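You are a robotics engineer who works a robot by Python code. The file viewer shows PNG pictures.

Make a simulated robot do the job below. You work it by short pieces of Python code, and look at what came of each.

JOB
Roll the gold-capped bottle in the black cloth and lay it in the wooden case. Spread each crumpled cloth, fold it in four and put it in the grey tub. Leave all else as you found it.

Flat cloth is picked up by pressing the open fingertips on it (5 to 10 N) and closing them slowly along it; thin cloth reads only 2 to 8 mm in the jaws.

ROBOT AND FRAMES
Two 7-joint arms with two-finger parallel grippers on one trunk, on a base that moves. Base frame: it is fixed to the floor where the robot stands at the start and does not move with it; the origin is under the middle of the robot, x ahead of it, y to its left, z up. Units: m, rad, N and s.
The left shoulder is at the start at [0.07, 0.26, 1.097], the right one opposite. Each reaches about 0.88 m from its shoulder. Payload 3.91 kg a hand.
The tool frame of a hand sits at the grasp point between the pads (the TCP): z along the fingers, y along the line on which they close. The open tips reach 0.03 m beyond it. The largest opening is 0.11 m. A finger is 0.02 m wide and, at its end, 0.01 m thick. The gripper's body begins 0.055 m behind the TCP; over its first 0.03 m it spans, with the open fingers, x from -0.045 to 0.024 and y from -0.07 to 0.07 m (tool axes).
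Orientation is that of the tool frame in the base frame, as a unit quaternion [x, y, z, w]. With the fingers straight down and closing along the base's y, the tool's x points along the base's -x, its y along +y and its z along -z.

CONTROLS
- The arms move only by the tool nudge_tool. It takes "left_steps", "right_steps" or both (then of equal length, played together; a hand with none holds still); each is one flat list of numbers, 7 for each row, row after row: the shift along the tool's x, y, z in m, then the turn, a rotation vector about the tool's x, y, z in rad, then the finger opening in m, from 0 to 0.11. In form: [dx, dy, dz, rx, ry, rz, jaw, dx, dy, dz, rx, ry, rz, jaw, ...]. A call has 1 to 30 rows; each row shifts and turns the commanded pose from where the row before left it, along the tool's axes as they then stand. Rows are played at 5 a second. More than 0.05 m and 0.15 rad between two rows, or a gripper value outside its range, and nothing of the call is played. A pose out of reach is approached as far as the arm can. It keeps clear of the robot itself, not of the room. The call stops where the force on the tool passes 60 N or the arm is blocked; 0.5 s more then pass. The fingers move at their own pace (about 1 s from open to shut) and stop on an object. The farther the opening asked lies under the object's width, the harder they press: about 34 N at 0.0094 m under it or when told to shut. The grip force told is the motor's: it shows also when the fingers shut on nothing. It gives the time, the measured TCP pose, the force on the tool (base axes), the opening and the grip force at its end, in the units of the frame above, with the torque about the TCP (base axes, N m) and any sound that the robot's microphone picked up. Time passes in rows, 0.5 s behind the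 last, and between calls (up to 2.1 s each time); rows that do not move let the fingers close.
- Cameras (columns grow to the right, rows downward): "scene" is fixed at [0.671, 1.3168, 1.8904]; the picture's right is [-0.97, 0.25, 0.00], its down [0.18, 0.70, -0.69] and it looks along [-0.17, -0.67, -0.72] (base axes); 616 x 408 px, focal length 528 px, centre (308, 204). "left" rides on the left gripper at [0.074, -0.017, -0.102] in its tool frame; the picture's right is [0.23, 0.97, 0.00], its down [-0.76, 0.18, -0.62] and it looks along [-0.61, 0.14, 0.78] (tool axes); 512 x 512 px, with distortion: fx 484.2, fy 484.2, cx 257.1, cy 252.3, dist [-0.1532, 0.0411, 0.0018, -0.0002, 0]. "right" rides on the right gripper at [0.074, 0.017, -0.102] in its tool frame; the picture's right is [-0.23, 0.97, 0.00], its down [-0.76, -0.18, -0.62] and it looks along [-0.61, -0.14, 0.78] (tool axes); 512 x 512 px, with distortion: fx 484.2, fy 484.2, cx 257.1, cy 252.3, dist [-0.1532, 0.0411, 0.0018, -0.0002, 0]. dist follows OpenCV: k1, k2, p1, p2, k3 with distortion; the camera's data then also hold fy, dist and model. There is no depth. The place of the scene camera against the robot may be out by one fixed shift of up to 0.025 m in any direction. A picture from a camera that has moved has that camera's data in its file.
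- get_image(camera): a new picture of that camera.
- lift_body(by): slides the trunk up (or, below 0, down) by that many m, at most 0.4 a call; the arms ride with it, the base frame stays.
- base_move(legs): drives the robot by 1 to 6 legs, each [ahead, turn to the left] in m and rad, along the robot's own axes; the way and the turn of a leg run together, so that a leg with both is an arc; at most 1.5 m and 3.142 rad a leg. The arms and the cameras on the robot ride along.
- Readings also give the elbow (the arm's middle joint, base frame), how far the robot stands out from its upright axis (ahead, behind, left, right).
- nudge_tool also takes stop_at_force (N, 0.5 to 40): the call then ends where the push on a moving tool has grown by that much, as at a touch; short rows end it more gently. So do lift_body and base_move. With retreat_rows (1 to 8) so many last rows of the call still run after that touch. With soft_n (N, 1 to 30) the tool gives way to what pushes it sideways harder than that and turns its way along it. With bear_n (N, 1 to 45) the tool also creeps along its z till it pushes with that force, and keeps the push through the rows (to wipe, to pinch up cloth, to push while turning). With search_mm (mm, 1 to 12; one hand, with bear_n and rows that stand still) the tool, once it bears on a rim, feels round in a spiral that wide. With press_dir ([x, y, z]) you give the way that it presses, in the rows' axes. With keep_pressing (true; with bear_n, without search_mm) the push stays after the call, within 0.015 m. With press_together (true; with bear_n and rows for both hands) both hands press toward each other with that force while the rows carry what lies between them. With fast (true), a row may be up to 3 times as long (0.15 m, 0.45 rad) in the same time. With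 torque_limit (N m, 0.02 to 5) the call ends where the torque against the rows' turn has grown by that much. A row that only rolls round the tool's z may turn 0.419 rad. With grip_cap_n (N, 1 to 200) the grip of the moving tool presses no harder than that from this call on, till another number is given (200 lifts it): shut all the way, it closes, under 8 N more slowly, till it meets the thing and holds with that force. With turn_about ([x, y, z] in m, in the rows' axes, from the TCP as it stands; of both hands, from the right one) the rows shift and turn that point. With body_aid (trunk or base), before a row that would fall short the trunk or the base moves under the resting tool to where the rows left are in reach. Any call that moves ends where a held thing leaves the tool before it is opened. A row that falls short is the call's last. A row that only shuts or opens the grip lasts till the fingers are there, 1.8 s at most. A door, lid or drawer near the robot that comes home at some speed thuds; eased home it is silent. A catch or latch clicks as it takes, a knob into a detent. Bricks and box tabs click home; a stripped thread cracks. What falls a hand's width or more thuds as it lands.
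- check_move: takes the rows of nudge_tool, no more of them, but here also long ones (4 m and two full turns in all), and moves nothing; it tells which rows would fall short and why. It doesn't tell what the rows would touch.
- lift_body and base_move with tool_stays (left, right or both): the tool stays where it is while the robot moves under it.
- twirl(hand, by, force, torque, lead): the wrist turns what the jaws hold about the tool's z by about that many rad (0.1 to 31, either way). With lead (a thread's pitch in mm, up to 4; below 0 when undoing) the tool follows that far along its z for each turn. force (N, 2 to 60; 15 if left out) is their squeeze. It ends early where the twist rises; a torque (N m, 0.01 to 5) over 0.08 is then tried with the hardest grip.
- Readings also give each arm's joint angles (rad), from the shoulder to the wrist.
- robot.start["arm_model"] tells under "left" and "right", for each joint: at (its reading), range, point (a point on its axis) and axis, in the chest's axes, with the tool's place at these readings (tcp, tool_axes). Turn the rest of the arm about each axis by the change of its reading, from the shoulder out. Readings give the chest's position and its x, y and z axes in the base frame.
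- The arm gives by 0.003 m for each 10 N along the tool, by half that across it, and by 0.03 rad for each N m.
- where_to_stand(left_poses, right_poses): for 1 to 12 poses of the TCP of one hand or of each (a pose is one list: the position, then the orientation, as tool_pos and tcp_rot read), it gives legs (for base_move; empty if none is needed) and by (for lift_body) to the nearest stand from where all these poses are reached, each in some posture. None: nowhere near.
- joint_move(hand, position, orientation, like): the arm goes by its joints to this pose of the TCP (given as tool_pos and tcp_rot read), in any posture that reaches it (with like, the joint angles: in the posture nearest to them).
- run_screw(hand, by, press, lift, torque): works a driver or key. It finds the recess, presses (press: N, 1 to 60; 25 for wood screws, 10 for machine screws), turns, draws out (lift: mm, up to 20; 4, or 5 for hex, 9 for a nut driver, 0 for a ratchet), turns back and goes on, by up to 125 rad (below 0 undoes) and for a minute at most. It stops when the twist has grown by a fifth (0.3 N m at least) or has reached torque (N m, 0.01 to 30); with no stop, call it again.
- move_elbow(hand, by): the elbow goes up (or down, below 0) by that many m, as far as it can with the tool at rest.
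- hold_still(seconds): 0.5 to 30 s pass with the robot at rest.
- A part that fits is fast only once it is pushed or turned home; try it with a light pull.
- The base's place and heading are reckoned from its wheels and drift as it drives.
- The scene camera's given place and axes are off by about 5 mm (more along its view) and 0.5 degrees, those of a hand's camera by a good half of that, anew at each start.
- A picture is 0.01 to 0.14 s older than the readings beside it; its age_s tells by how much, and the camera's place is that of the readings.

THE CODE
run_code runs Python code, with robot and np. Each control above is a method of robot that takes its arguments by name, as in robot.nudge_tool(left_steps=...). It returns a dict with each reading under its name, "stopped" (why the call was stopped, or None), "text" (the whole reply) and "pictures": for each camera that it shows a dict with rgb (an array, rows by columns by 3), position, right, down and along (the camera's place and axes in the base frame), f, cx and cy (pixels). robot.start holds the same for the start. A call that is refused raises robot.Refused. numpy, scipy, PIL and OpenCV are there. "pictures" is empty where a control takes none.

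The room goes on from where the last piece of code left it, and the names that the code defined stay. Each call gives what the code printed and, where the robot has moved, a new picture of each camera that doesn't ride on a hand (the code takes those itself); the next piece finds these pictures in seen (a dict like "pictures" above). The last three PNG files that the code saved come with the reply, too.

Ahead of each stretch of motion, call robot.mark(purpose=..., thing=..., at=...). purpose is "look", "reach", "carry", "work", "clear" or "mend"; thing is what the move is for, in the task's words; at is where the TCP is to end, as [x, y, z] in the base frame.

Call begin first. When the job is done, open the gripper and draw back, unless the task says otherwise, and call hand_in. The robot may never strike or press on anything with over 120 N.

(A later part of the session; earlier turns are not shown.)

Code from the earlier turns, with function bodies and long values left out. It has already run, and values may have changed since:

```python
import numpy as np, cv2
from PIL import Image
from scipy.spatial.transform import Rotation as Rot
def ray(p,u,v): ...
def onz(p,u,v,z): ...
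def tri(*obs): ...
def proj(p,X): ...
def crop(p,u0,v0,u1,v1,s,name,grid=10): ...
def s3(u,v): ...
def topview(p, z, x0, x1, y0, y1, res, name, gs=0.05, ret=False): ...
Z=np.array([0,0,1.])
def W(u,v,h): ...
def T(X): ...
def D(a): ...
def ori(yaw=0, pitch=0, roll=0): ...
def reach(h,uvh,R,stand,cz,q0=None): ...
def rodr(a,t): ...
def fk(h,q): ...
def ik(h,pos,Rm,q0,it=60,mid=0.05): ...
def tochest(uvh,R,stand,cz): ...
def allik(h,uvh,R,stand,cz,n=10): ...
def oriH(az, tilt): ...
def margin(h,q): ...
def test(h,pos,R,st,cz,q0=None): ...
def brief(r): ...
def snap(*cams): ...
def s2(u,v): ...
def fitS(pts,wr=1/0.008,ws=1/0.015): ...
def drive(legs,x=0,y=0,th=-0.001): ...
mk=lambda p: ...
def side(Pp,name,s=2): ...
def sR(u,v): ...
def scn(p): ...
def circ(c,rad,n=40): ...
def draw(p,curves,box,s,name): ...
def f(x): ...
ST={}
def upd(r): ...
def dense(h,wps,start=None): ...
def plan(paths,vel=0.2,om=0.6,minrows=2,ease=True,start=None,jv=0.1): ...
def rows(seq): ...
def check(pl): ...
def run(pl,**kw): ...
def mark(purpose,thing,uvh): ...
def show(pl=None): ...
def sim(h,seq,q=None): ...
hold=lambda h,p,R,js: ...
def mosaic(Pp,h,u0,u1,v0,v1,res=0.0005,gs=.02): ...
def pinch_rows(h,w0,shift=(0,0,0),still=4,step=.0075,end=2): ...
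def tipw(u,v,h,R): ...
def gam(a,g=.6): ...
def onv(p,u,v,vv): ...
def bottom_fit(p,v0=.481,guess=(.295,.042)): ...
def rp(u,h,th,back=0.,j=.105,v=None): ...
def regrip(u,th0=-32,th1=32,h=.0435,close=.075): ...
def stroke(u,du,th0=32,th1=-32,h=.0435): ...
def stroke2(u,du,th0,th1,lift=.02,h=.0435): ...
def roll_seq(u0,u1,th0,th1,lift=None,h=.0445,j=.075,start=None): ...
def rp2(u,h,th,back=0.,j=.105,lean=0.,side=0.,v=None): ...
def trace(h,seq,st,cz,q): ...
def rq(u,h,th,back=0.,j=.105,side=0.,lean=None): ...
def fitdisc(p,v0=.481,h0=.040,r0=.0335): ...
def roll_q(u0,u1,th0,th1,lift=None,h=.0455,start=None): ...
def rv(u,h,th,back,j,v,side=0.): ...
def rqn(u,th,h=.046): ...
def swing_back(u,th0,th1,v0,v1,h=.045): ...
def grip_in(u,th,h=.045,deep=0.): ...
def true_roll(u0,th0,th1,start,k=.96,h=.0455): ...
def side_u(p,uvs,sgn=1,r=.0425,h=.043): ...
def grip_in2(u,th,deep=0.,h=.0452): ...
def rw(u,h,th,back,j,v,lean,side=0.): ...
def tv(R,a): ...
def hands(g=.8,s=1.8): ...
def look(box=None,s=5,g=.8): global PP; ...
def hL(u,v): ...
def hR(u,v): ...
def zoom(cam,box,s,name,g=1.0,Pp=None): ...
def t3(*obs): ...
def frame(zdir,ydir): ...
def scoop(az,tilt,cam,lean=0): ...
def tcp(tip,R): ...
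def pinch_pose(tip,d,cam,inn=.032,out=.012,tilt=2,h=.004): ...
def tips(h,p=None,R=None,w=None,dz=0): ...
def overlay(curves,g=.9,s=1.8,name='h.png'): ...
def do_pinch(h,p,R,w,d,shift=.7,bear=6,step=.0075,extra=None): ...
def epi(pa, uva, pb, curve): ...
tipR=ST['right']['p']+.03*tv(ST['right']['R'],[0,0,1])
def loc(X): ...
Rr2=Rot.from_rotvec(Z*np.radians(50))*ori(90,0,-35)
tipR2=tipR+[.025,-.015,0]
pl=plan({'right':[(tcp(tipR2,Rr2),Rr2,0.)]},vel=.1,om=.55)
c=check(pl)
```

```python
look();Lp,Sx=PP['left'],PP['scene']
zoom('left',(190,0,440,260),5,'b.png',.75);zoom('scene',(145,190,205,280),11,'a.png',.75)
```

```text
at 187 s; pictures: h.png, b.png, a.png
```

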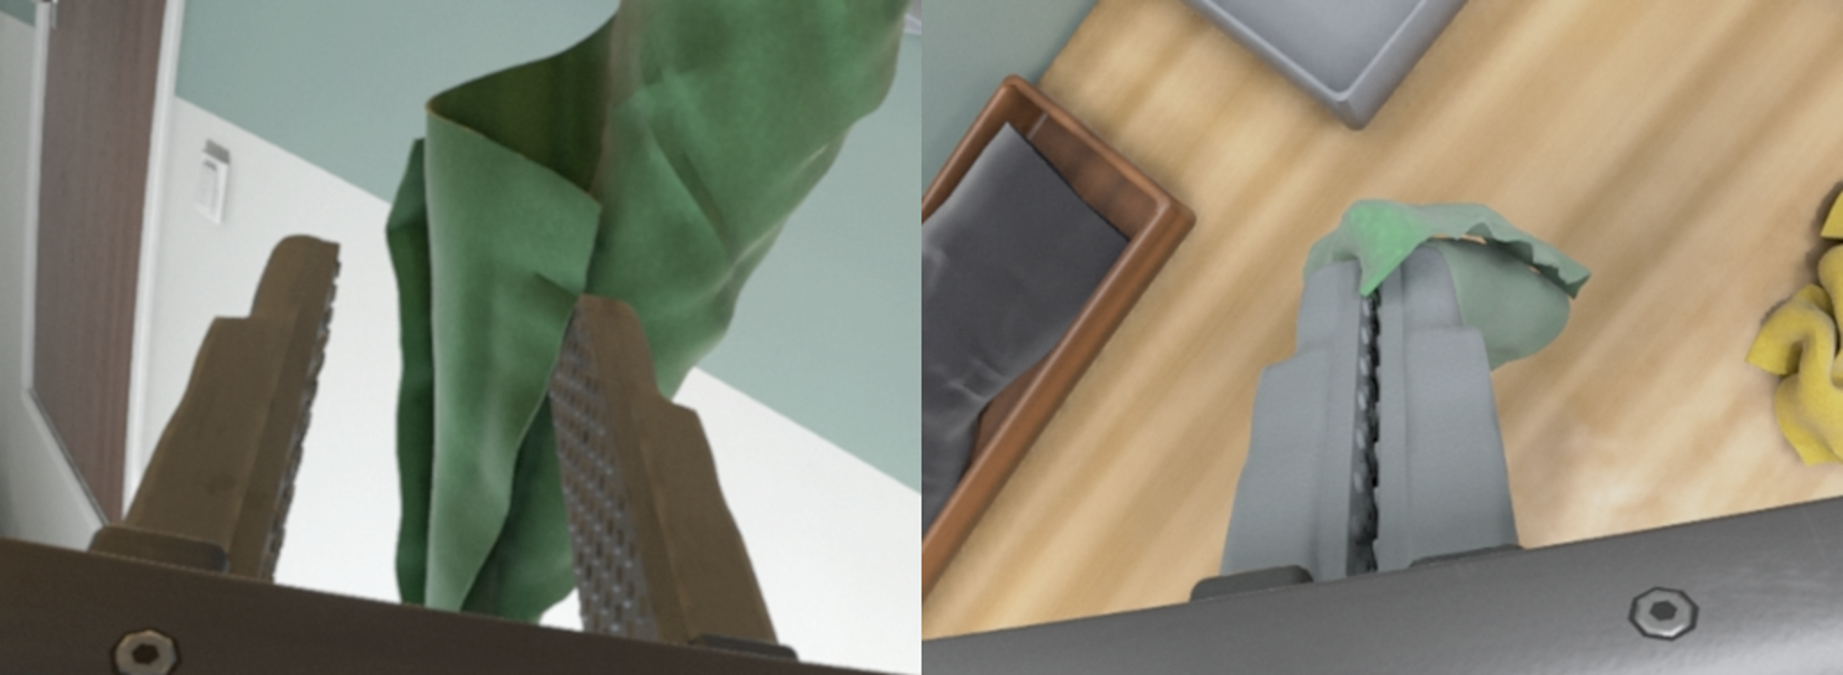

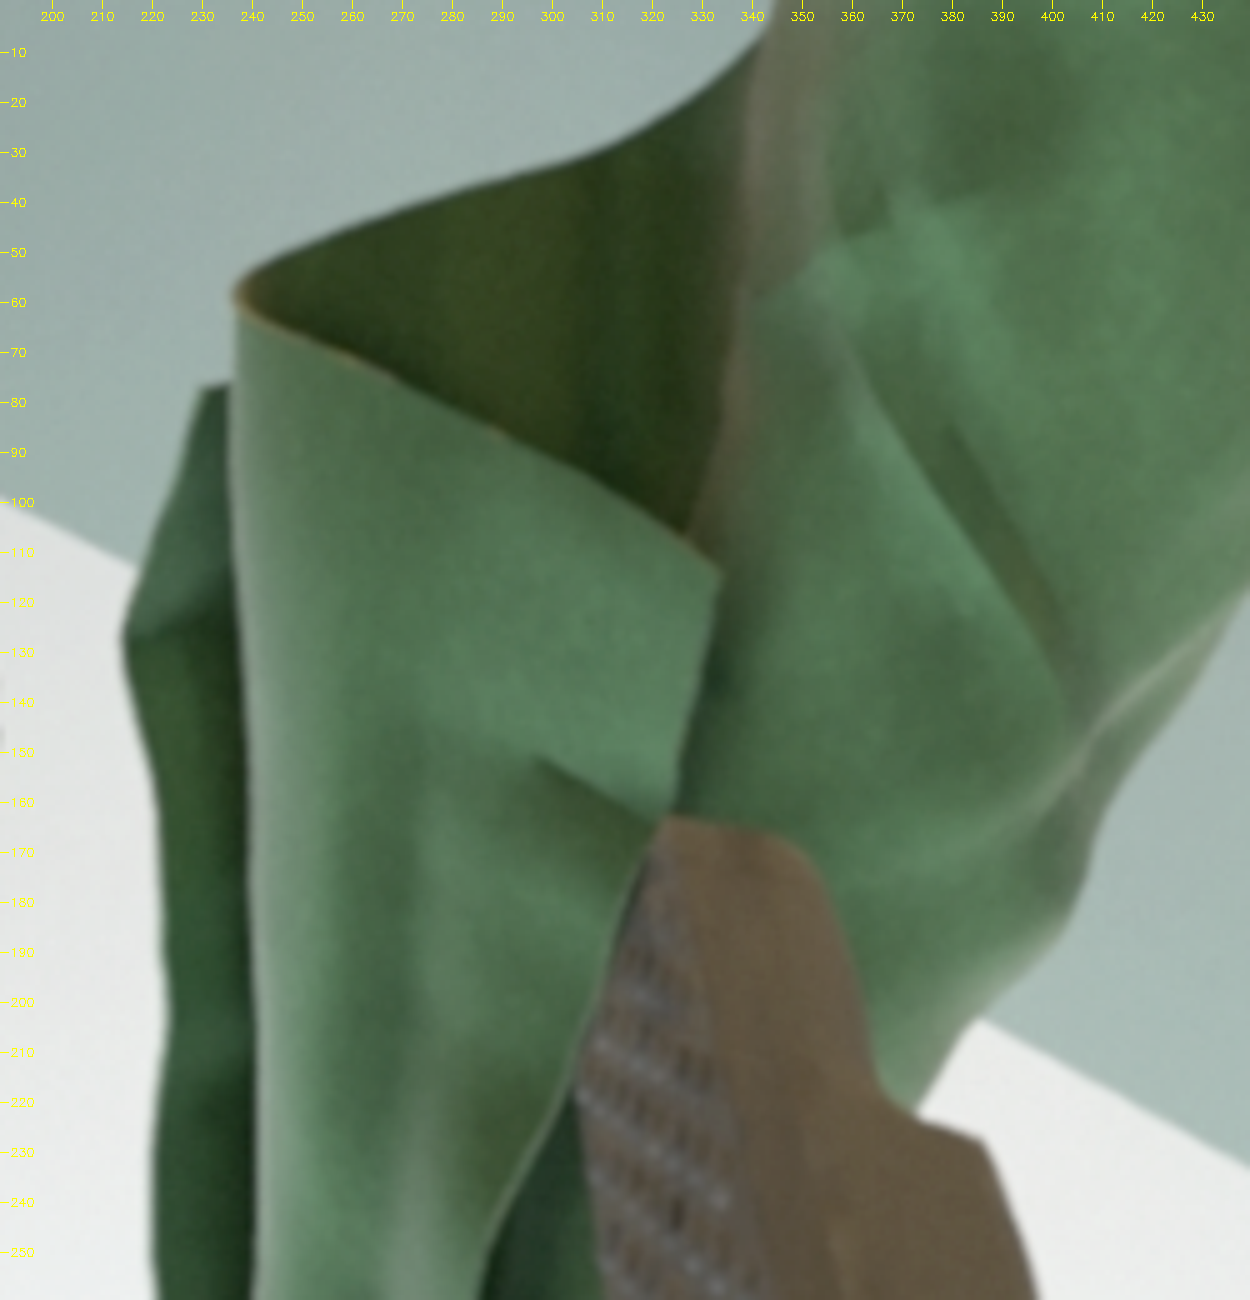

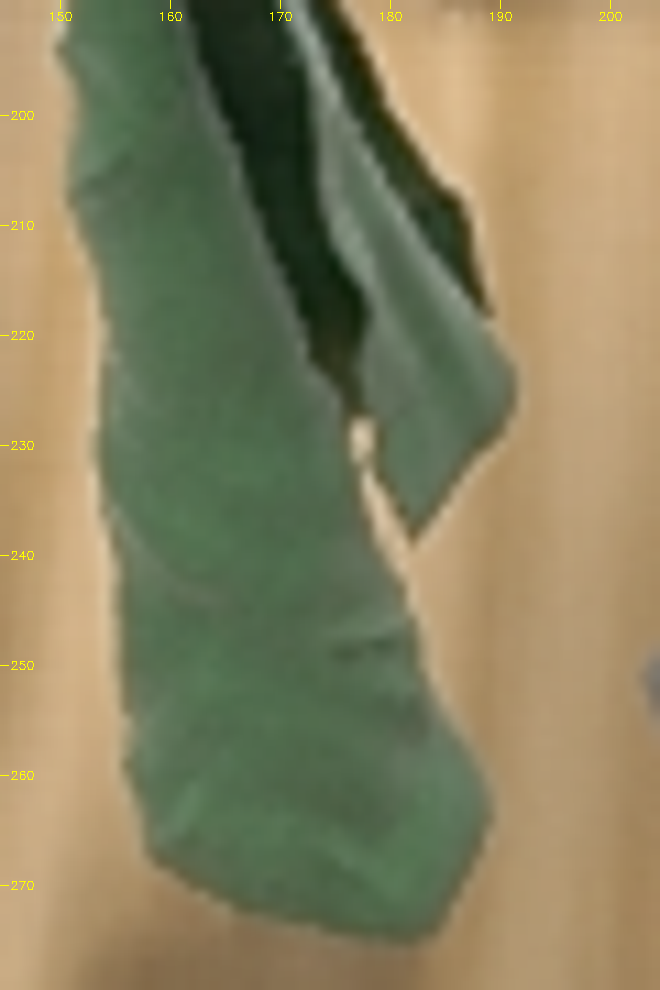

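```python
print('A',t3((Lp,334,114),(Sx,182.3,238.7)),'fold',t3((Lp,237,60),(Sx,191.6,225)))
edgeL=[(334,114),(325,158),(310,197),(303,218),(287,250),(283,278),(267,311),(256,336)]
for uv in [(177.5,226),(178,217),(174.5,210),(173.5,202),(172,194),(168,185)]: print('edge',uv,epi(Sx,uv,Lp,edgeL))
foldL=[(237,60),(240,180),(241,260),(238,336)]
for uv in [(186,215),(180,205),(175,196)]: print('fold',uv,epi(Sx,uv,Lp,foldL))
print('body crease',t3((Lp,368,80),(Sx,181,247.5)),t3((Lp,402,142),(Sx,164,244)),t3((Lp,402,142),(Sx,175,249)))
for uv in [(162,192),(166,204),(172.5,220),(176.5,231)]: print('body sil',uv,[onv(Sx,*uv,vv).round(3) for vv in(.49,.51)])
print('D',t3((Lp,230,77),(Sx,189,219)),t3((Lp,214,127),(Sx,187,207.5)))
```

```text
A (array([0.2652, 0.4982, 0.1561]), array([1.5, 1.5])) fold (array([0.2454, 0.4472, 0.1444]), array([0.4, 0.4]))
edge (177.5, 226) (array([0.2673, 0.4978, 0.202 ]), 0.0)
edge (178, 217) (array([0.2608, 0.5003, 0.2337]), 0.0)
edge (174.5, 210) (array([0.2651, 0.496 , 0.2522]), 0.0)
edge (173.5, 202) (array([0.2634, 0.4935, 0.2743]), 0.1)
edge (172, 194) (array([0.2655, 0.4872, 0.2904]), 2.1)
edge (168, 185) (array([0.2745, 0.4746, 0.3028]), 5.3)
fold (186, 215) (array([0.2508, 0.4592, 0.1934]), 0.0)
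fold (180, 205) (array([0.2568, 0.4677, 0.2366]), 0.0)
fold (175, 196) (array([0.2617, 0.472 , 0.2702]), 0.0)
body crease (array([0.2706, 0.5077, 0.1373]), array([1., 1.])) (array([0.3037, 0.5132, 0.1625]), array([0.8, 0.8])) (array([0.2799, 0.5281, 0.1585]), array([1.3, 1.3]))
body sil (162, 192) [array([0.282, 0.49 , 0.303]), array([0.277, 0.51 , 0.323])]
body sil (166, 204) [array([0.281, 0.49 , 0.267]), array([0.276, 0.51 , 0.287])]
body sil (172.5, 220) [array([0.276, 0.49 , 0.215]), array([0.272, 0.51 , 0.236])]
body sil (176.5, 231) [array([0.274, 0.49 , 0.177]), array([0.269, 0.51 , 0.2  ])]
D (array([0.2503, 0.437 , 0.1546]), array([0.1, 0.1])) (array([0.2513, 0.4284, 0.1844]), array([1.1, 1.1]))
at 187 s; pictures: none, as the robot has not moved
```

```python
al=-6;RLg=Rot.from_rotvec(Z*np.radians(al))*ori(-90,0,-90)
tz_=tv(RLg,[0,0,1]);ny=tv(RLg,[0,1,0]);wg=.028
E=np.array([.2625,.499,.238])
pre=tcp(E+ny*(.004-wg/2)-tz_*.03,RLg)
pl=plan({'left':[(tcp((.215,.565,.20),ori(-90,0,-85)*Rot.identity()),Rot.from_rotvec(Z*np.radians(15))*ori(-90,0,-85),.035),(pre,RLg,wg)]},vel=.1,om=.5)
c=check(pl);print(len(pl['left']),c)
def padline(E,off=.004): return [np.array([W(*(E+ny*off+tz_*s_+tv(RLg,[1,0,0])*x)) for s_,x in [(-.03,.01),(0,.01),(0,-.01),(-.03,-.01)]])]
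if 'short' not in c:
    mark('reach','green cloth',tcp((.26,.475,.168),RLg));run(pl);show(pl);look((140,170,220,270),9);overlay(padline(E),.7)
    print(T(ST['r']['left_elbow']))
```

```text
10 every row is in reach
stop: None t 188.8 chest z 1.1716 []
  left [0.2586 0.5603 0.2379] F [ 0.1 -0.1 -0.2] w 0.029 0.0 q [ 1.22  0.64 -1.48  1.89 -0.11  0.43  1.24] err [-0.2  0.6 -0.1] mm 0.2 deg
  right [0.2621 0.4965 0.3864] F [ 0.5 -0.1  0.4] w 0.0018 24.0 q [ 2.61 -0.13 -2.06  1.83 -1.3   0.51  0.82] 
[0.15064199 1.03136656 0.265     ]
at 189 s; pictures: scene, a.png, h.png
```

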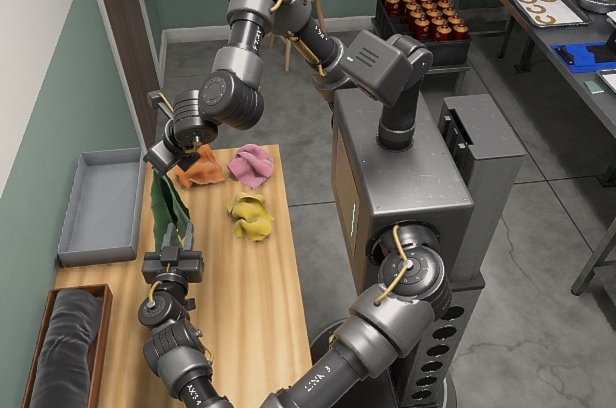

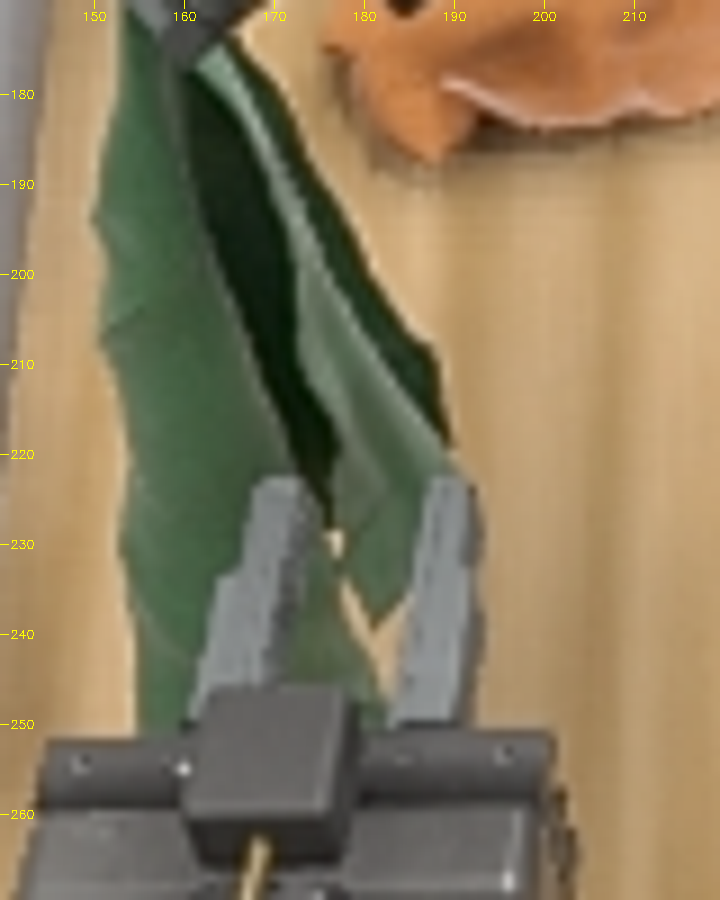

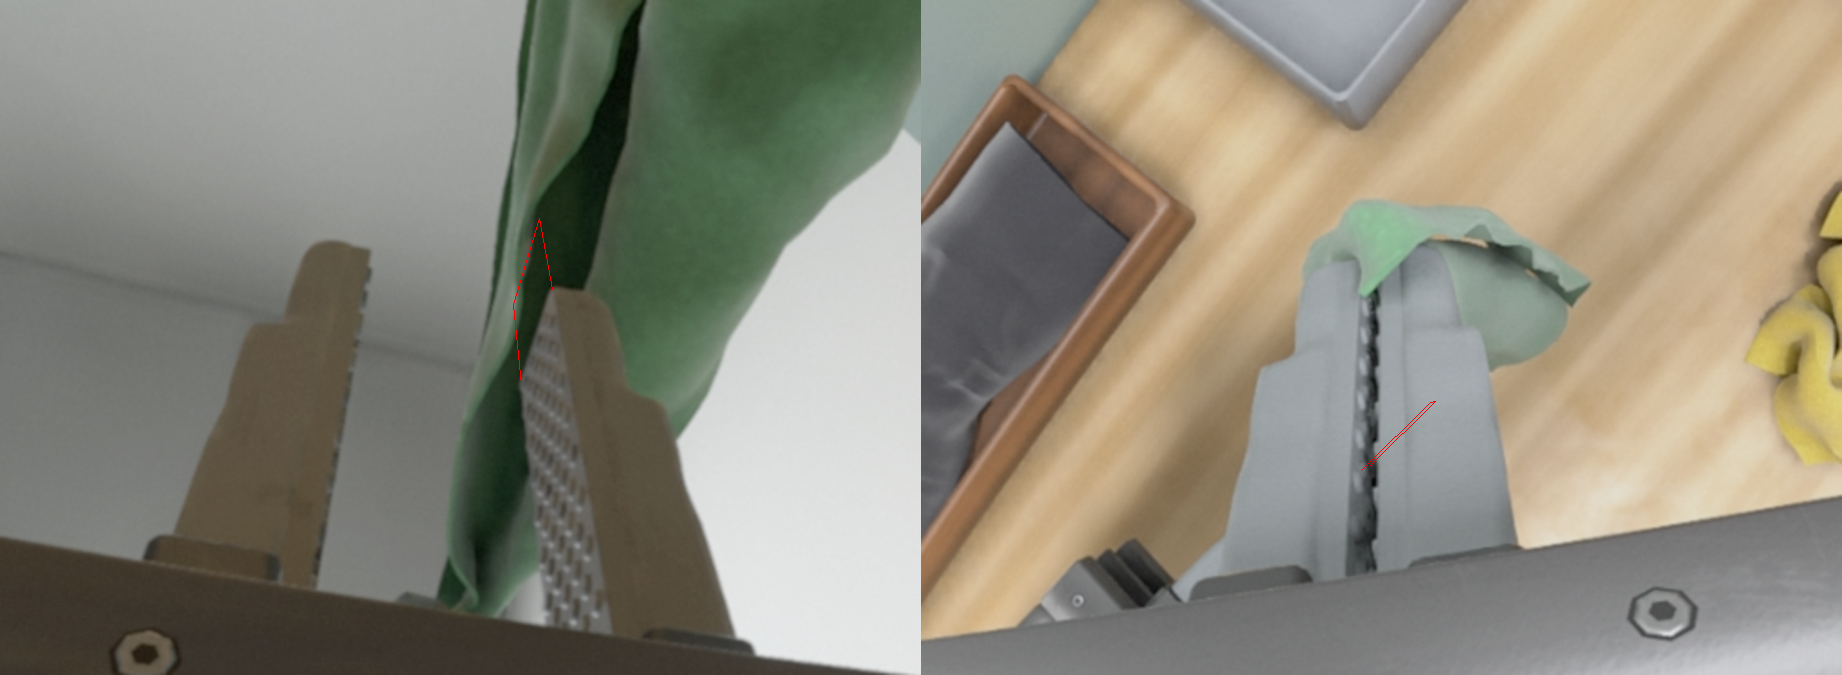

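```python
c0=E+ny*(.0068-wg/2)
p1=tcp(c0-tz_*.012,RLg);p2=tcp(c0+tz_*.02,RLg);p3=tcp(c0+tz_*.023+[.001,0,-.068],RLg)
a=plan({'left':[(p1,RLg,wg),(p2,RLg,wg)]},vel=.05);b=plan({'left':[(p3,RLg,wg)]},vel=.06,start={'left':a['left'][-1]})
pl={'left':a['left']+b['left'][1:]};c=check(pl);print(len(pl['left']),c)
if 'short' not in c:
    run(pl);show(pl);look((140,180,220,280),9,.7)
```

```text
15 every row is in reach
stop: None t 191.9 chest z 1.1715 []
  left [0.2571 0.5062 0.1694] F [ 0.2 -0.1 -0.2] w 0.029 0.2 q [ 1.12  0.49 -1.55  1.75 -0.07  0.41  1.12] err [ 0.1 -0.6 -0.6] mm 0.3 deg
  right [0.2622 0.4963 0.3864] F [ 0.7 -0.1  0.6] w 0.0018 24.4 q [ 2.61 -0.13 -2.06  1.83 -1.3   0.51  0.82]
at 192 s; pictures: scene, h.png, a.png
```

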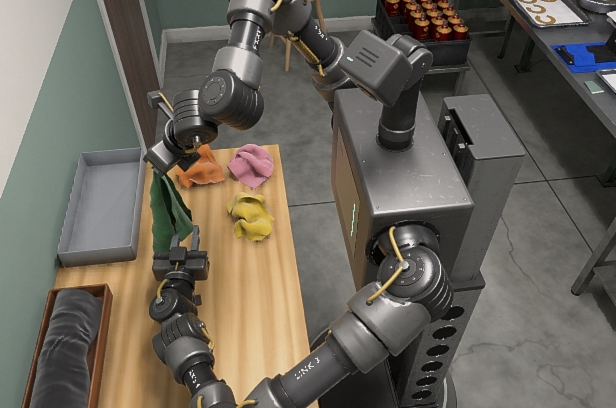

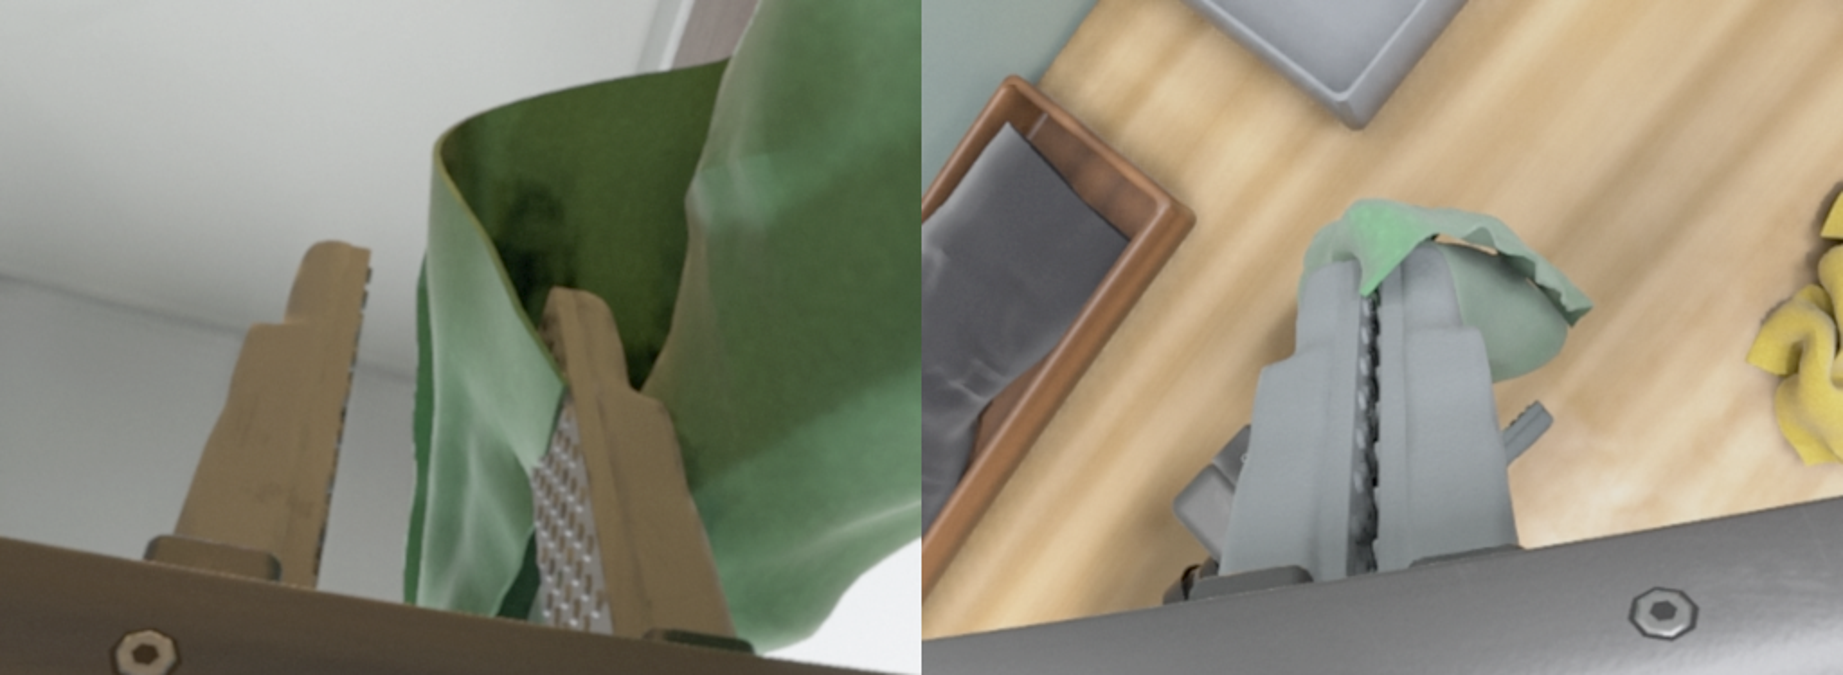

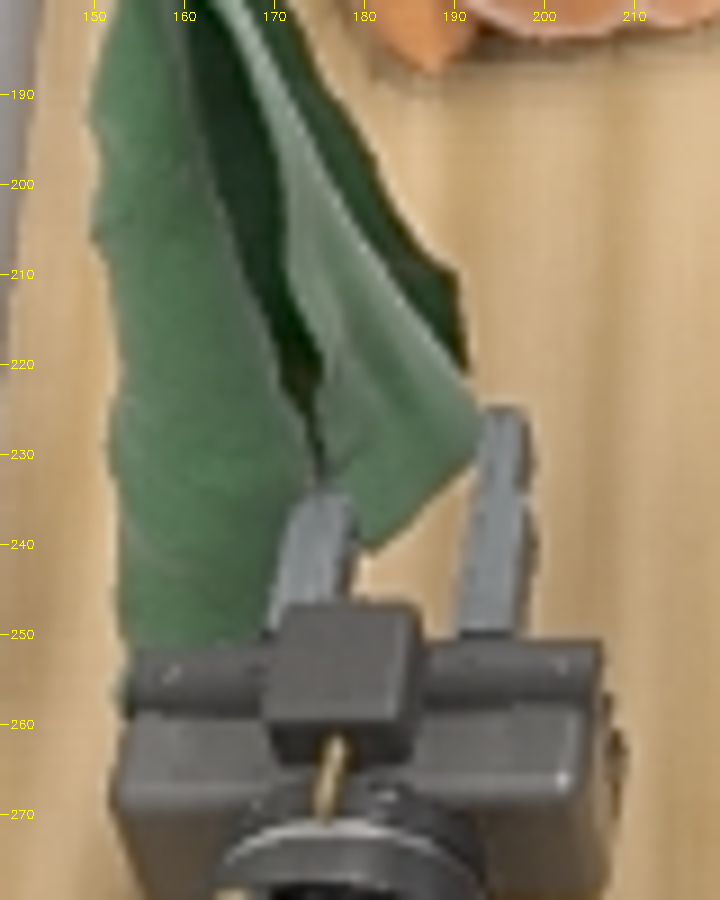

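```python
def tipof(h): return ST[h]['p']+.03*tv(ST[h]['R'],[0,0,1])
p=ST['left']['p'].copy();R=ST['left']['R']
pl={'left':[(p,R,wg),(p+ny*.003,R,.012),(p+ny*.005,R,0.),(p+ny*.005,R,0.)]};run(pl);show()
tA,tB=tipof('left'),tipof('right');print(tA,tB,np.linalg.norm(tA-tB))
def P_(tip,R,j=0.): return (tcp(tip,R),R,j)
wl=[P_((.255,.545,.19),ori(-90,0,-75)),P_((.27,.625,.245),ori(-90,0,-45)),P_((.30,.66,.29),ori(-90,0,-18))]
wr=[P_((.278,.48,.35),Rot.from_rotvec(Z*.6)*ori(90,0,-15)),P_((.288,.478,.32),Rot.from_rotvec(Z*.25)*ori(90,0,10)),P_((.30,.48,.29),ori(90,0,28))]
pl=plan({'left':wl,'right':wr},vel=.13,om=.55)
print([round(float(np.linalg.norm((a[0]+.03*tv(a[1],[0,0,1]))-(b[0]+.03*tv(b[1],[0,0,1])))),3) for a,b in zip(pl['left'],pl['right'])])
c=check(pl);print(len(pl['left']),c)
if 'short' not in c and ST['left']['w']>.0005:
    mark('work','green cloth',wl[-1][0]);run(pl);show(pl);look((90,150,250,350),5)
```

```text
stop: None t 192.6 chest z 1.1715 []
  left [0.2627 0.506  0.1701] F [ 0.4 -0.3 -0.3] w 0.002 33.9 q [ 1.13  0.48 -1.54  1.73 -0.07  0.42  1.12] 
  right [0.2622 0.4963 0.3864] F [ 0.6 -0.3  0.4] w 0.0018 24.6 q [ 2.61 -0.13 -2.06  1.83 -1.3   0.51  0.82] 
[0.2596326  0.47616289 0.17017273] [0.2754918  0.48519303 0.36188695] 0.19258089879448326
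[0.193, 0.191, 0.187, 0.182, 0.178, 0.174, 0.171, 0.167, 0.165, 0.165, 0.166, 0.168, 0.172, 0.176, 0.179, 0.18]
16 every row is in reach
stop: None t 196.2 chest z 1.1708 []
  left [0.2994 0.6685 0.3196] F [ 0.1  0.  -0.3] w 0.002 33.7 q [ 2.14  0.41 -1.78  1.72 -1.17  0.58  1.44] err [-0.6 -0.8  1.1] mm 0.5 deg
  right [0.3002 0.4661 0.3169] F [ 1.1  0.1 -0.5] w 0.0018 24.4 q [ 2.12  0.53 -1.82  1.79 -0.95  0.57  1.5 ] err [0.2 0.2 0.4] mm 0.4 deg
at 197 s; pictures: scene, h.png, a.png
```

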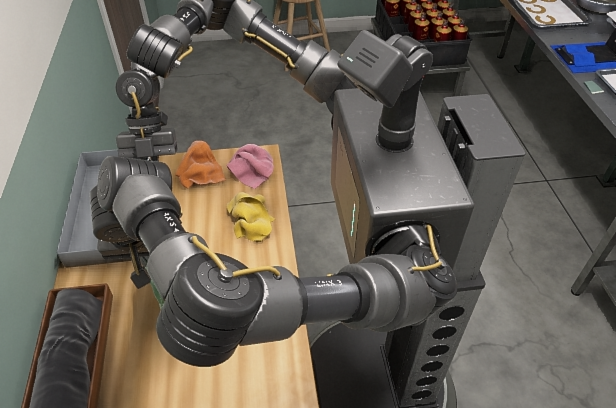

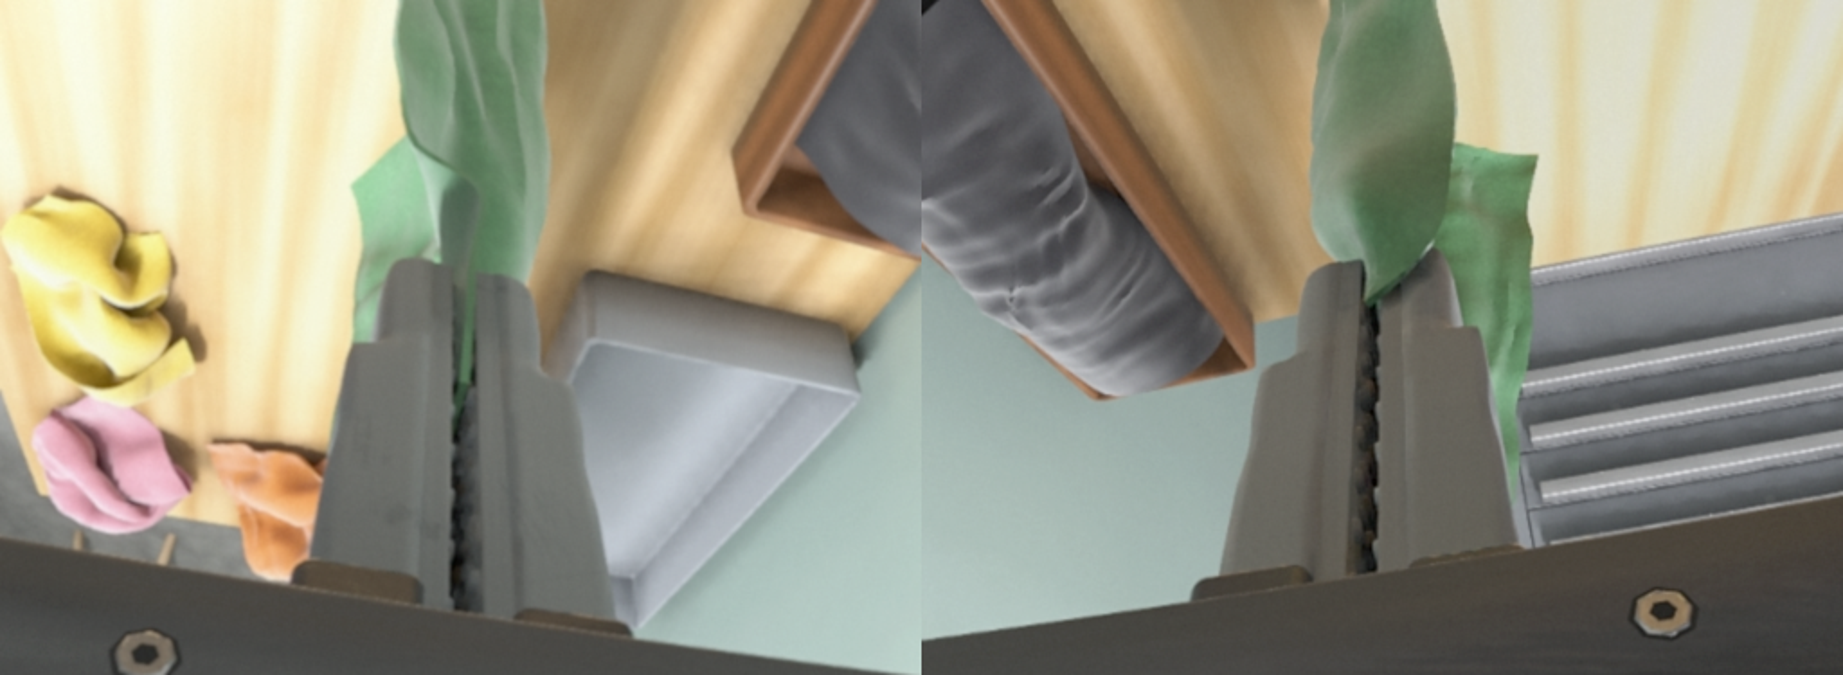

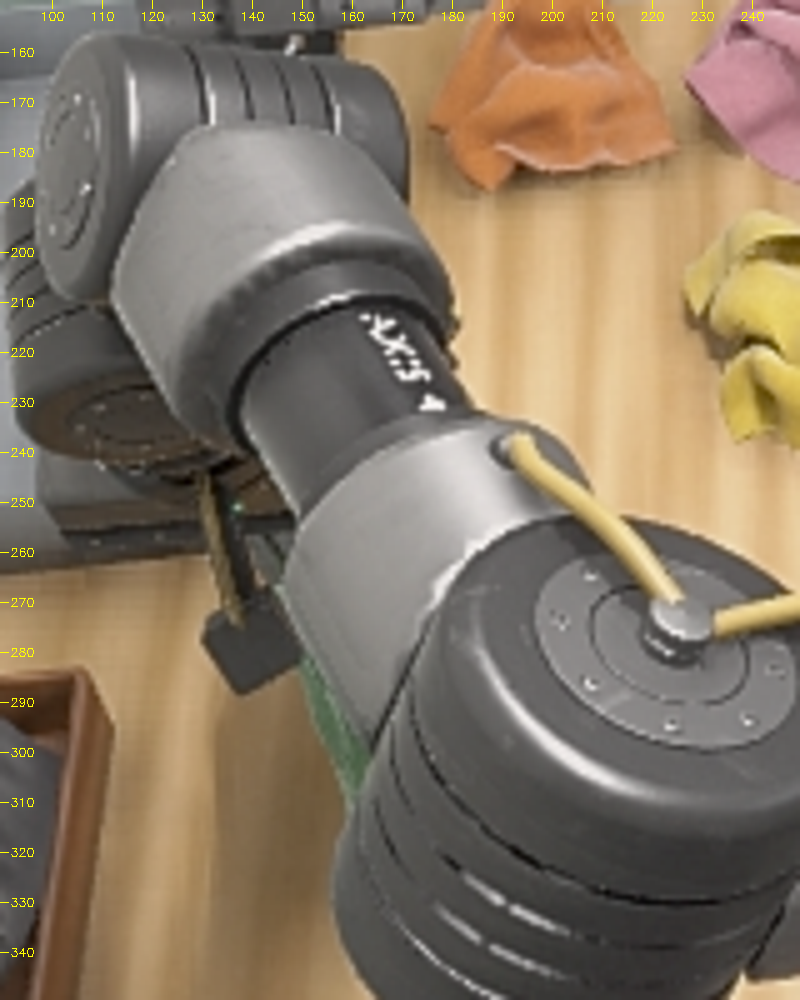

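```python
for vv in (.45,.47,.49): print('D',onv(PP['left'],*hL(352,186),vv).round(3))
for vv in (.64,.66,.68): print('C',onv(PP['right'],*hR(1538,155),vv).round(3))
print(tipof('left'),tipof('right'))
```

```text
D [0.265 0.45  0.01 ]
D [0.266 0.47  0.034]
D [0.267 0.49  0.058]
C [0.249 0.64  0.123]
C [0.247 0.66  0.106]
C [0.244 0.68  0.089]
[0.29953106 0.65930474 0.2910281 ] [0.30018579 0.48032722 0.29050197]
at 197 s; pictures: none, as the robot has not moved
```

```python
look()
print(ST['left'],ST['right'])
```

```text
{'p': array([0.29944597, 0.66845018, 0.3196    ]), 'R': Rotation.from_matrix(array([[ 0.11634416,  0.9926782 , -0.03246581],
                            [ 0.94527491, -0.12070225, -0.30312753],
                            [-0.30482679,  0.004578  , -0.9523968 ]])), 'w': 0.002, 'F': array([ 0.1,  0. , -0.3]), 'q': array([ 2.14 ,  0.408, -1.785,  1.716, -1.169,  0.579,  1.44 ])} {'p': array([0.30017385, 0.46607436, 0.3169    ]), 'R': Rotation.from_matrix(array([[-1.03925455e-01, -9.93041915e-01,  5.53827946e-02],
                            [-8.73775888e-01,  1.17759659e-01,  4.71856292e-01],
                            [-4.75094935e-01,  6.45729439e-04, -8.79934308e-01]])), 'w': 0.0018, 'F': array([ 1.1,  0.1, -0.5]), 'q': array([ 2.119,  0.532, -1.824,  1.791, -0.949,  0.571,  1.501])}
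at 198 s; pictures: h.png
```

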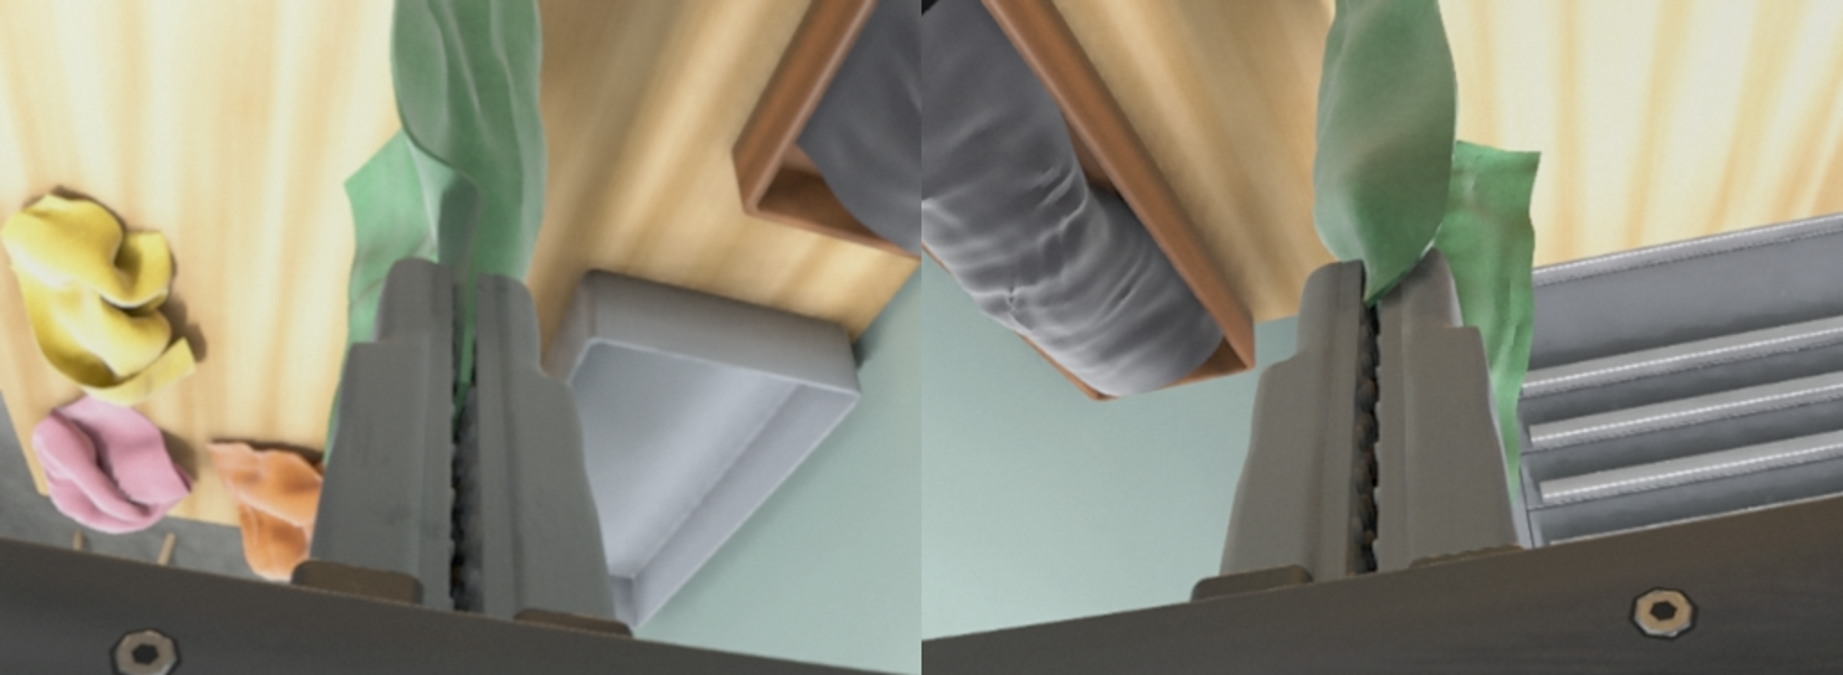

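```python
Image.fromarray(gam(PP['scene']['rgb'],.8)).resize((1848,1224),Image.BICUBIC).save('a.png')
print(ST['r']['text'])
```

```text
time_s: 196.2
left_tool_pos: [0.8268, 0.6883, 1.1196]
left_tcp_rot: [0.74, 0.655, -0.114, 0.104]
left_force: [0.1, 0.0, -0.3]
left_torque: [-0.01, 0.02, -0.05]
left_grip_width: 0.002
left_grasp_force: 33.7
left_joint angles: [2.14, 0.408, -1.785, 1.716, -1.169, 0.579, 1.44]
left_elbow: [0.715, 0.986, 1.359]
right_tool_pos: [0.8041, 0.4872, 1.1169]
right_tcp_rot: [-0.644, 0.725, 0.163, 0.183]
right_force: [1.1, 0.1, -0.5]
right_torque: [0.05, 0.13, 0.1]
right_grip_width: 0.0018
right_grasp_force: 24.4
right_joint angles: [2.119, 0.532, -1.824, 1.791, -0.949, 0.571, 1.501]
right_elbow: [0.613, 0.183, 1.342]
left joints allow a turn about the tool's z of: [4.712, -1.571]
right joints allow a turn about the tool's z of: [1.571, -4.712]
trunk travel left (down, up): [-0.681, 0.259]
robot x, y, heading: [0.2992, 0.6463, -0.113]
stands out: [0.58, 0.28, 0.45, 0.5]
chest position: [0.2983, 0.648, 1.1708]
chest axes: [[0.9936, -0.1126, -0.0003], [0.1126, 0.9936, -0.0002], [0.0003, 0.0002, 1.0]]
at 198 s; pictures: a.png
```

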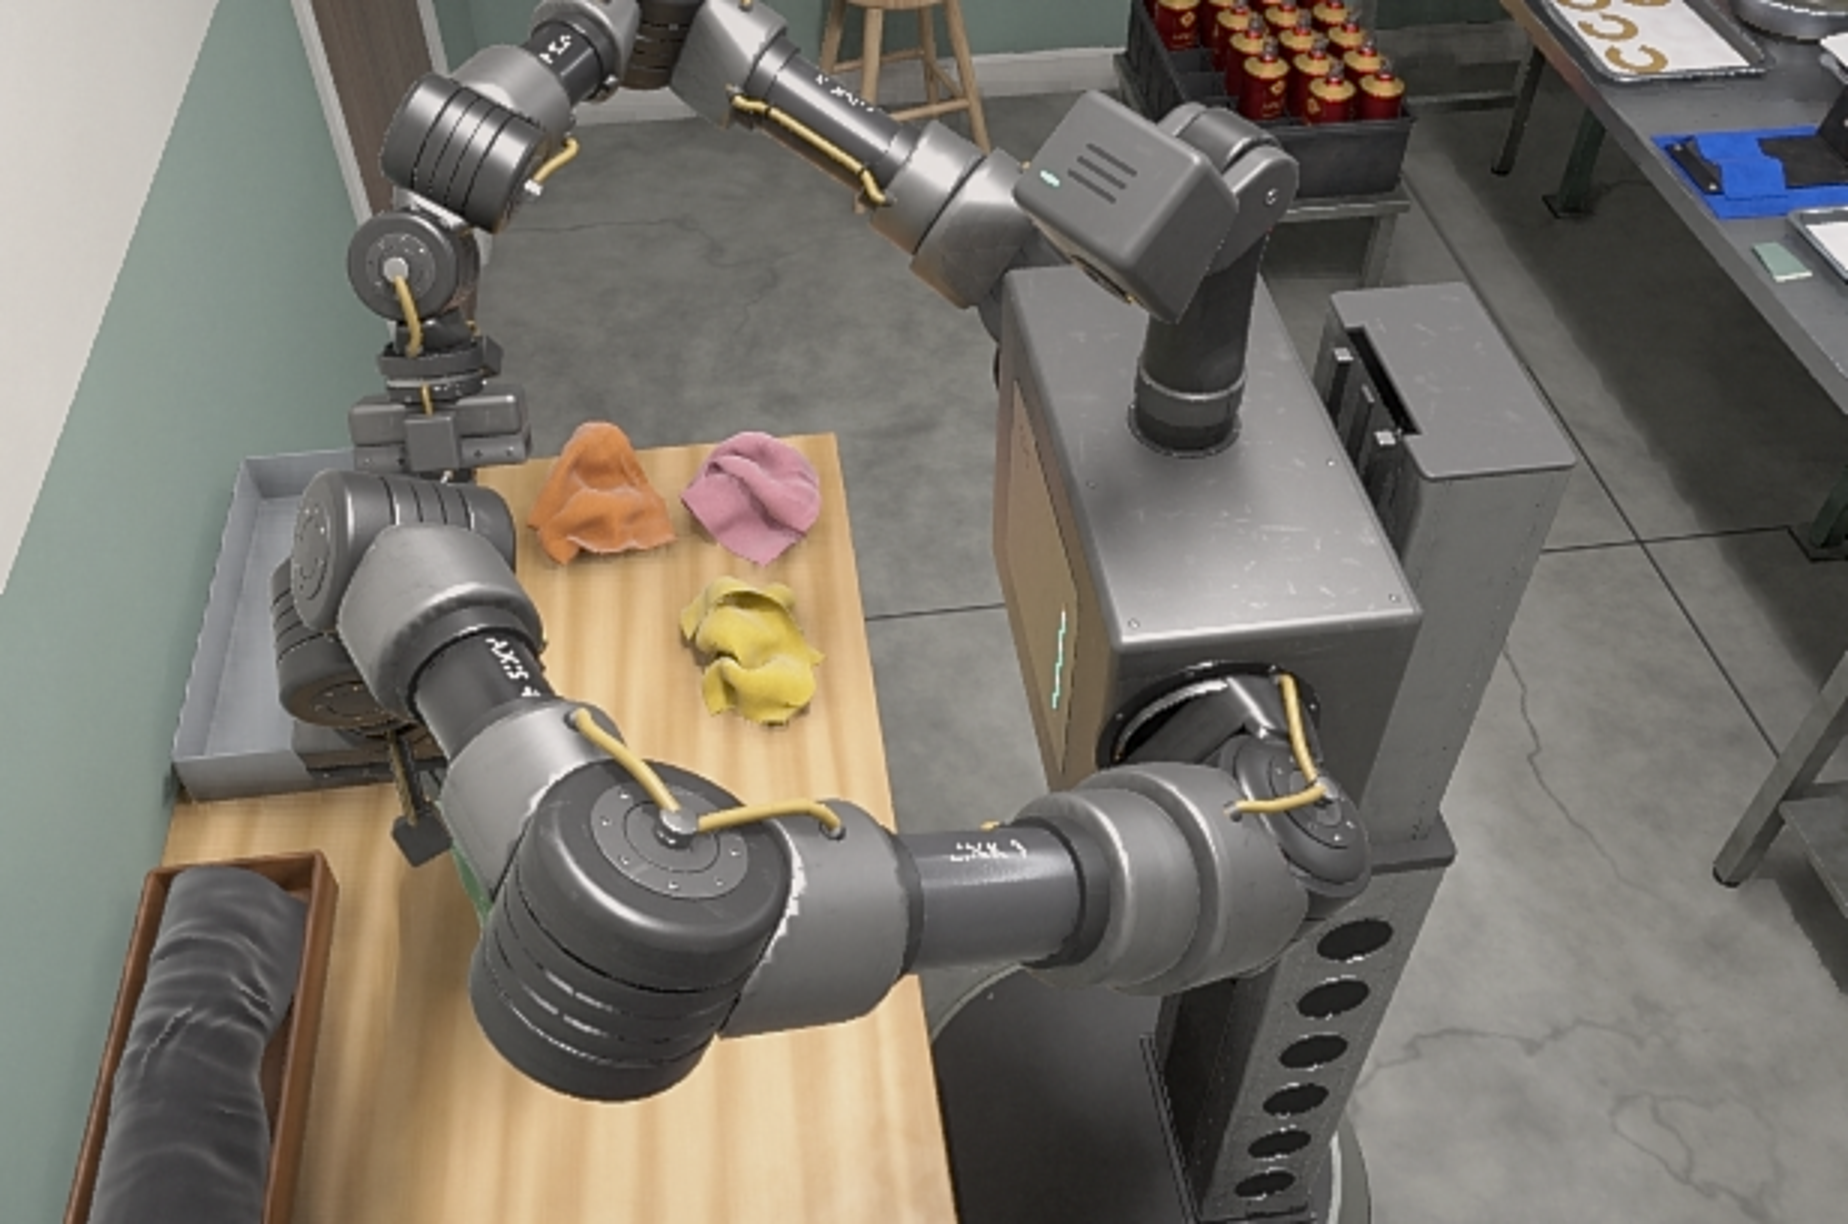

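```python
for su in(-.22,-.25,-.28):
  for cz in(1.17,1.27):
    o=[]
    for (u,h_,pit) in[(.18,.26,0),(.18,.26,-15),(.38,.006,0),(.38,.006,-15),(.15,.012,15),(.15,.012,30),(.15,.012,45)]:
        Rl=ori(-90,pit,-20);Rr=ori(90,pit,20)
        o.append(test('left',tcp((u,.67,h_),Rl),Rl,(su,.566),cz,ST['left']['q'])+','+test('right',tcp((u,.47,h_),Rr),Rr,(su,.566),cz,ST['right']['q']))
    print(su,cz,o)
```

```text
-0.22 1.17 ['0.25/j4,0.26/j4', '0.41/j5,0.42/j5', '0.43/j5,0.43/j5', '0.36/j5,0.37/j5', '0.06/j4,0.07/j4', 'X0.021,X0.019', 'X0.018,X0.015']
-0.22 1.27 ['0.20/j4,0.21/j4', '0.42/j5,0.43/j5', '0.48/j5,0.48/j5', '0.36/j3,0.34/j3', '0.29/j4,0.30/j4', '0.24/j4,0.24/j4', '0.27/j4,0.28/j4']
-0.25 1.17 ['0.36/j4,0.37/j4', '0.40/j5,0.40/j5', '0.42/j5,0.42/j5', '0.26/j3,0.25/j3', '0.15/j4,0.16/j4', '0.05/j4,0.05/j4', '0.05/j4,0.05/j4']
-0.25 1.27 ['0.31/j4,0.32/j4', '0.41/j5,0.42/j5', '0.47/j5,0.47/j5', 'X0.003,X0.004', '0.37/j4,0.38/j4', '0.30/j4,0.31/j4', '0.33/j4,0.34/j4']
-0.28 1.17 ['0.39/j5,0.40/j5', '0.39/j5,0.39/j5', '0.41/j5,0.41/j5', 'X0.006,X0.007', '0.25/j4,0.26/j4', '0.13/j4,0.14/j4', '0.11/j4,0.12/j4']
-0.28 1.27 ['0.41/j5,0.42/j5', '0.40/j5,0.41/j5', '0.47/j2,0.45/j2', 'X0.039,X0.037', '0.46/j4,0.47/j4', '0.37/j4,0.38/j4', '0.08/j3,0.13/j3']
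at 198 s; pictures: none, as the robot has not moved
```

```python
qr=ST['right']['q']
for su,cz in[(-.22,1.17),(-.22,1.22),(-.22,1.27),(-.25,1.17),(-.25,1.22),(-.27,1.17)]:
    print(su,cz)
    o=[]
    for v_ in(.12,.33):
      for (u,pit,yaw,rl) in[(.497,0,180,0),(.497,10,180,0),(.497,20,180,0),(.497,0,180,-20),(.46,0,90,0),(.46,10,90,0),(.46,20,90,0),(.54,20,90,0)]:
        Rr=ori(yaw,pit,rl);o.append(test('right',tcp((u,v_,.012),Rr),Rr,(su,.566),cz,qr))
    print('  tub',o)
    o=[]
    for (u,v_) in[(.04,.33),(.13,.39),(.14,.26),(.07,.2),(.15,.12),(.17,.17),(.3,.15),(.205,.67),(.205,.47)]:
        Rr=ori(180,0,0);o.append(test('right',tcp((u,v_,.004),Rr),Rr,(su,.566),cz,qr))
    print('  pick',o)
```

```text
-0.22 1.17
  tub ['X0.037', '0.37/j3', '0.46/j5', 'X0.029', '0.05/j3', '0.31/j5', '0.43/j5', '0.34/j4', 'X0.007', '0.31/j5', '0.40/j5', 'X0.043', '0.24/j5', '0.30/j5', '0.37/j5', '0.40/j5']
  pick ['X0.048', '0.15/j4', '0.15/j4', 'X0.013', '0.16/j5', '0.20/j5', '0.24/j5', '0.09/j2', '0.32/j5']
-0.22 1.22
  tub ['X0.052', '0.21/j3', '0.54/j5', 'X0.042', 'X0.004', '0.37/j5', '0.51/j5', '0.27/j4', 'X0.013', '0.36/j5', '0.46/j5', 'X0.055', '0.29/j5', '0.33/j5', '0.42/j5', '0.47/j5']
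  pick ['X0.021', '0.25/j4', '0.25/j5', '0.09/j4', '0.25/j5', '0.25/j5', '0.29/j5', '0.09/j2', '0.32/j5']
-0.22 1.27
  tub ['X0.057', 'X0.003', '0.60/j4', 'X0.057', 'X0.012', '0.44/j5', '0.59/j5', 'X0.005', 'X0.029', '0.36/j4', '0.53/j5', 'X0.072', '0.20/j3', '0.38/j5', '0.49/j5', '0.28/j4']
  pick ['0.09/j4', '0.29/j5', '0.29/j5', '0.23/j4', '0.35/j5', '0.32/j5', '0.34/j5', '0.08/j2', '0.31/j5']
-0.25 1.17
  tub ['X0.204', 'X0.010', '0.48/j5', 'X0.228', 'X0.029', '0.35/j5', '0.44/j5', 'X0.008', 'X0.123', '0.24/j3', '0.41/j5', 'X0.068', 'X0.002', '0.30/j5', '0.38/j5', '0.30/j4']
  pick ['X0.027', '0.25/j4', '0.24/j5', '0.07/j4', '0.18/j5', '0.21/j5', '0.25/j5', '0.09/j2', '0.32/j5']
-0.25 1.22
  tub ['X0.113', 'X0.020', '0.38/j4', 'X0.200', 'X0.038', '0.34/j4', '0.51/j5', 'X0.150', 'X0.064', '0.05/j3', '0.47/j5', 'X0.202', 'X0.007', '0.33/j5', '0.43/j5', '0.05/j3']
  pick ['X0.002', '0.29/j5', '0.26/j5', '0.18/j4', '0.26/j5', '0.26/j5', '0.29/j5', '0.08/j2', '0.32/j5']
-0.27 1.17
  tub ['X0.138', 'X0.042', '0.31/j4', 'X0.129', 'X0.065', '0.09/j3', '0.44/j5', 'X0.040', 'X0.082', 'X0.008', '0.42/j5', 'X0.138', 'X0.020', '0.30/j5', '0.38/j5', 'X0.008']
  pick ['X0.013', '0.30/j5', '0.25/j5', '0.14/j4', '0.19/j5', '0.22/j5', '0.25/j5', '0.08/j2', '0.32/j5']
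at 198 s; pictures: none, as the robot has not moved
```

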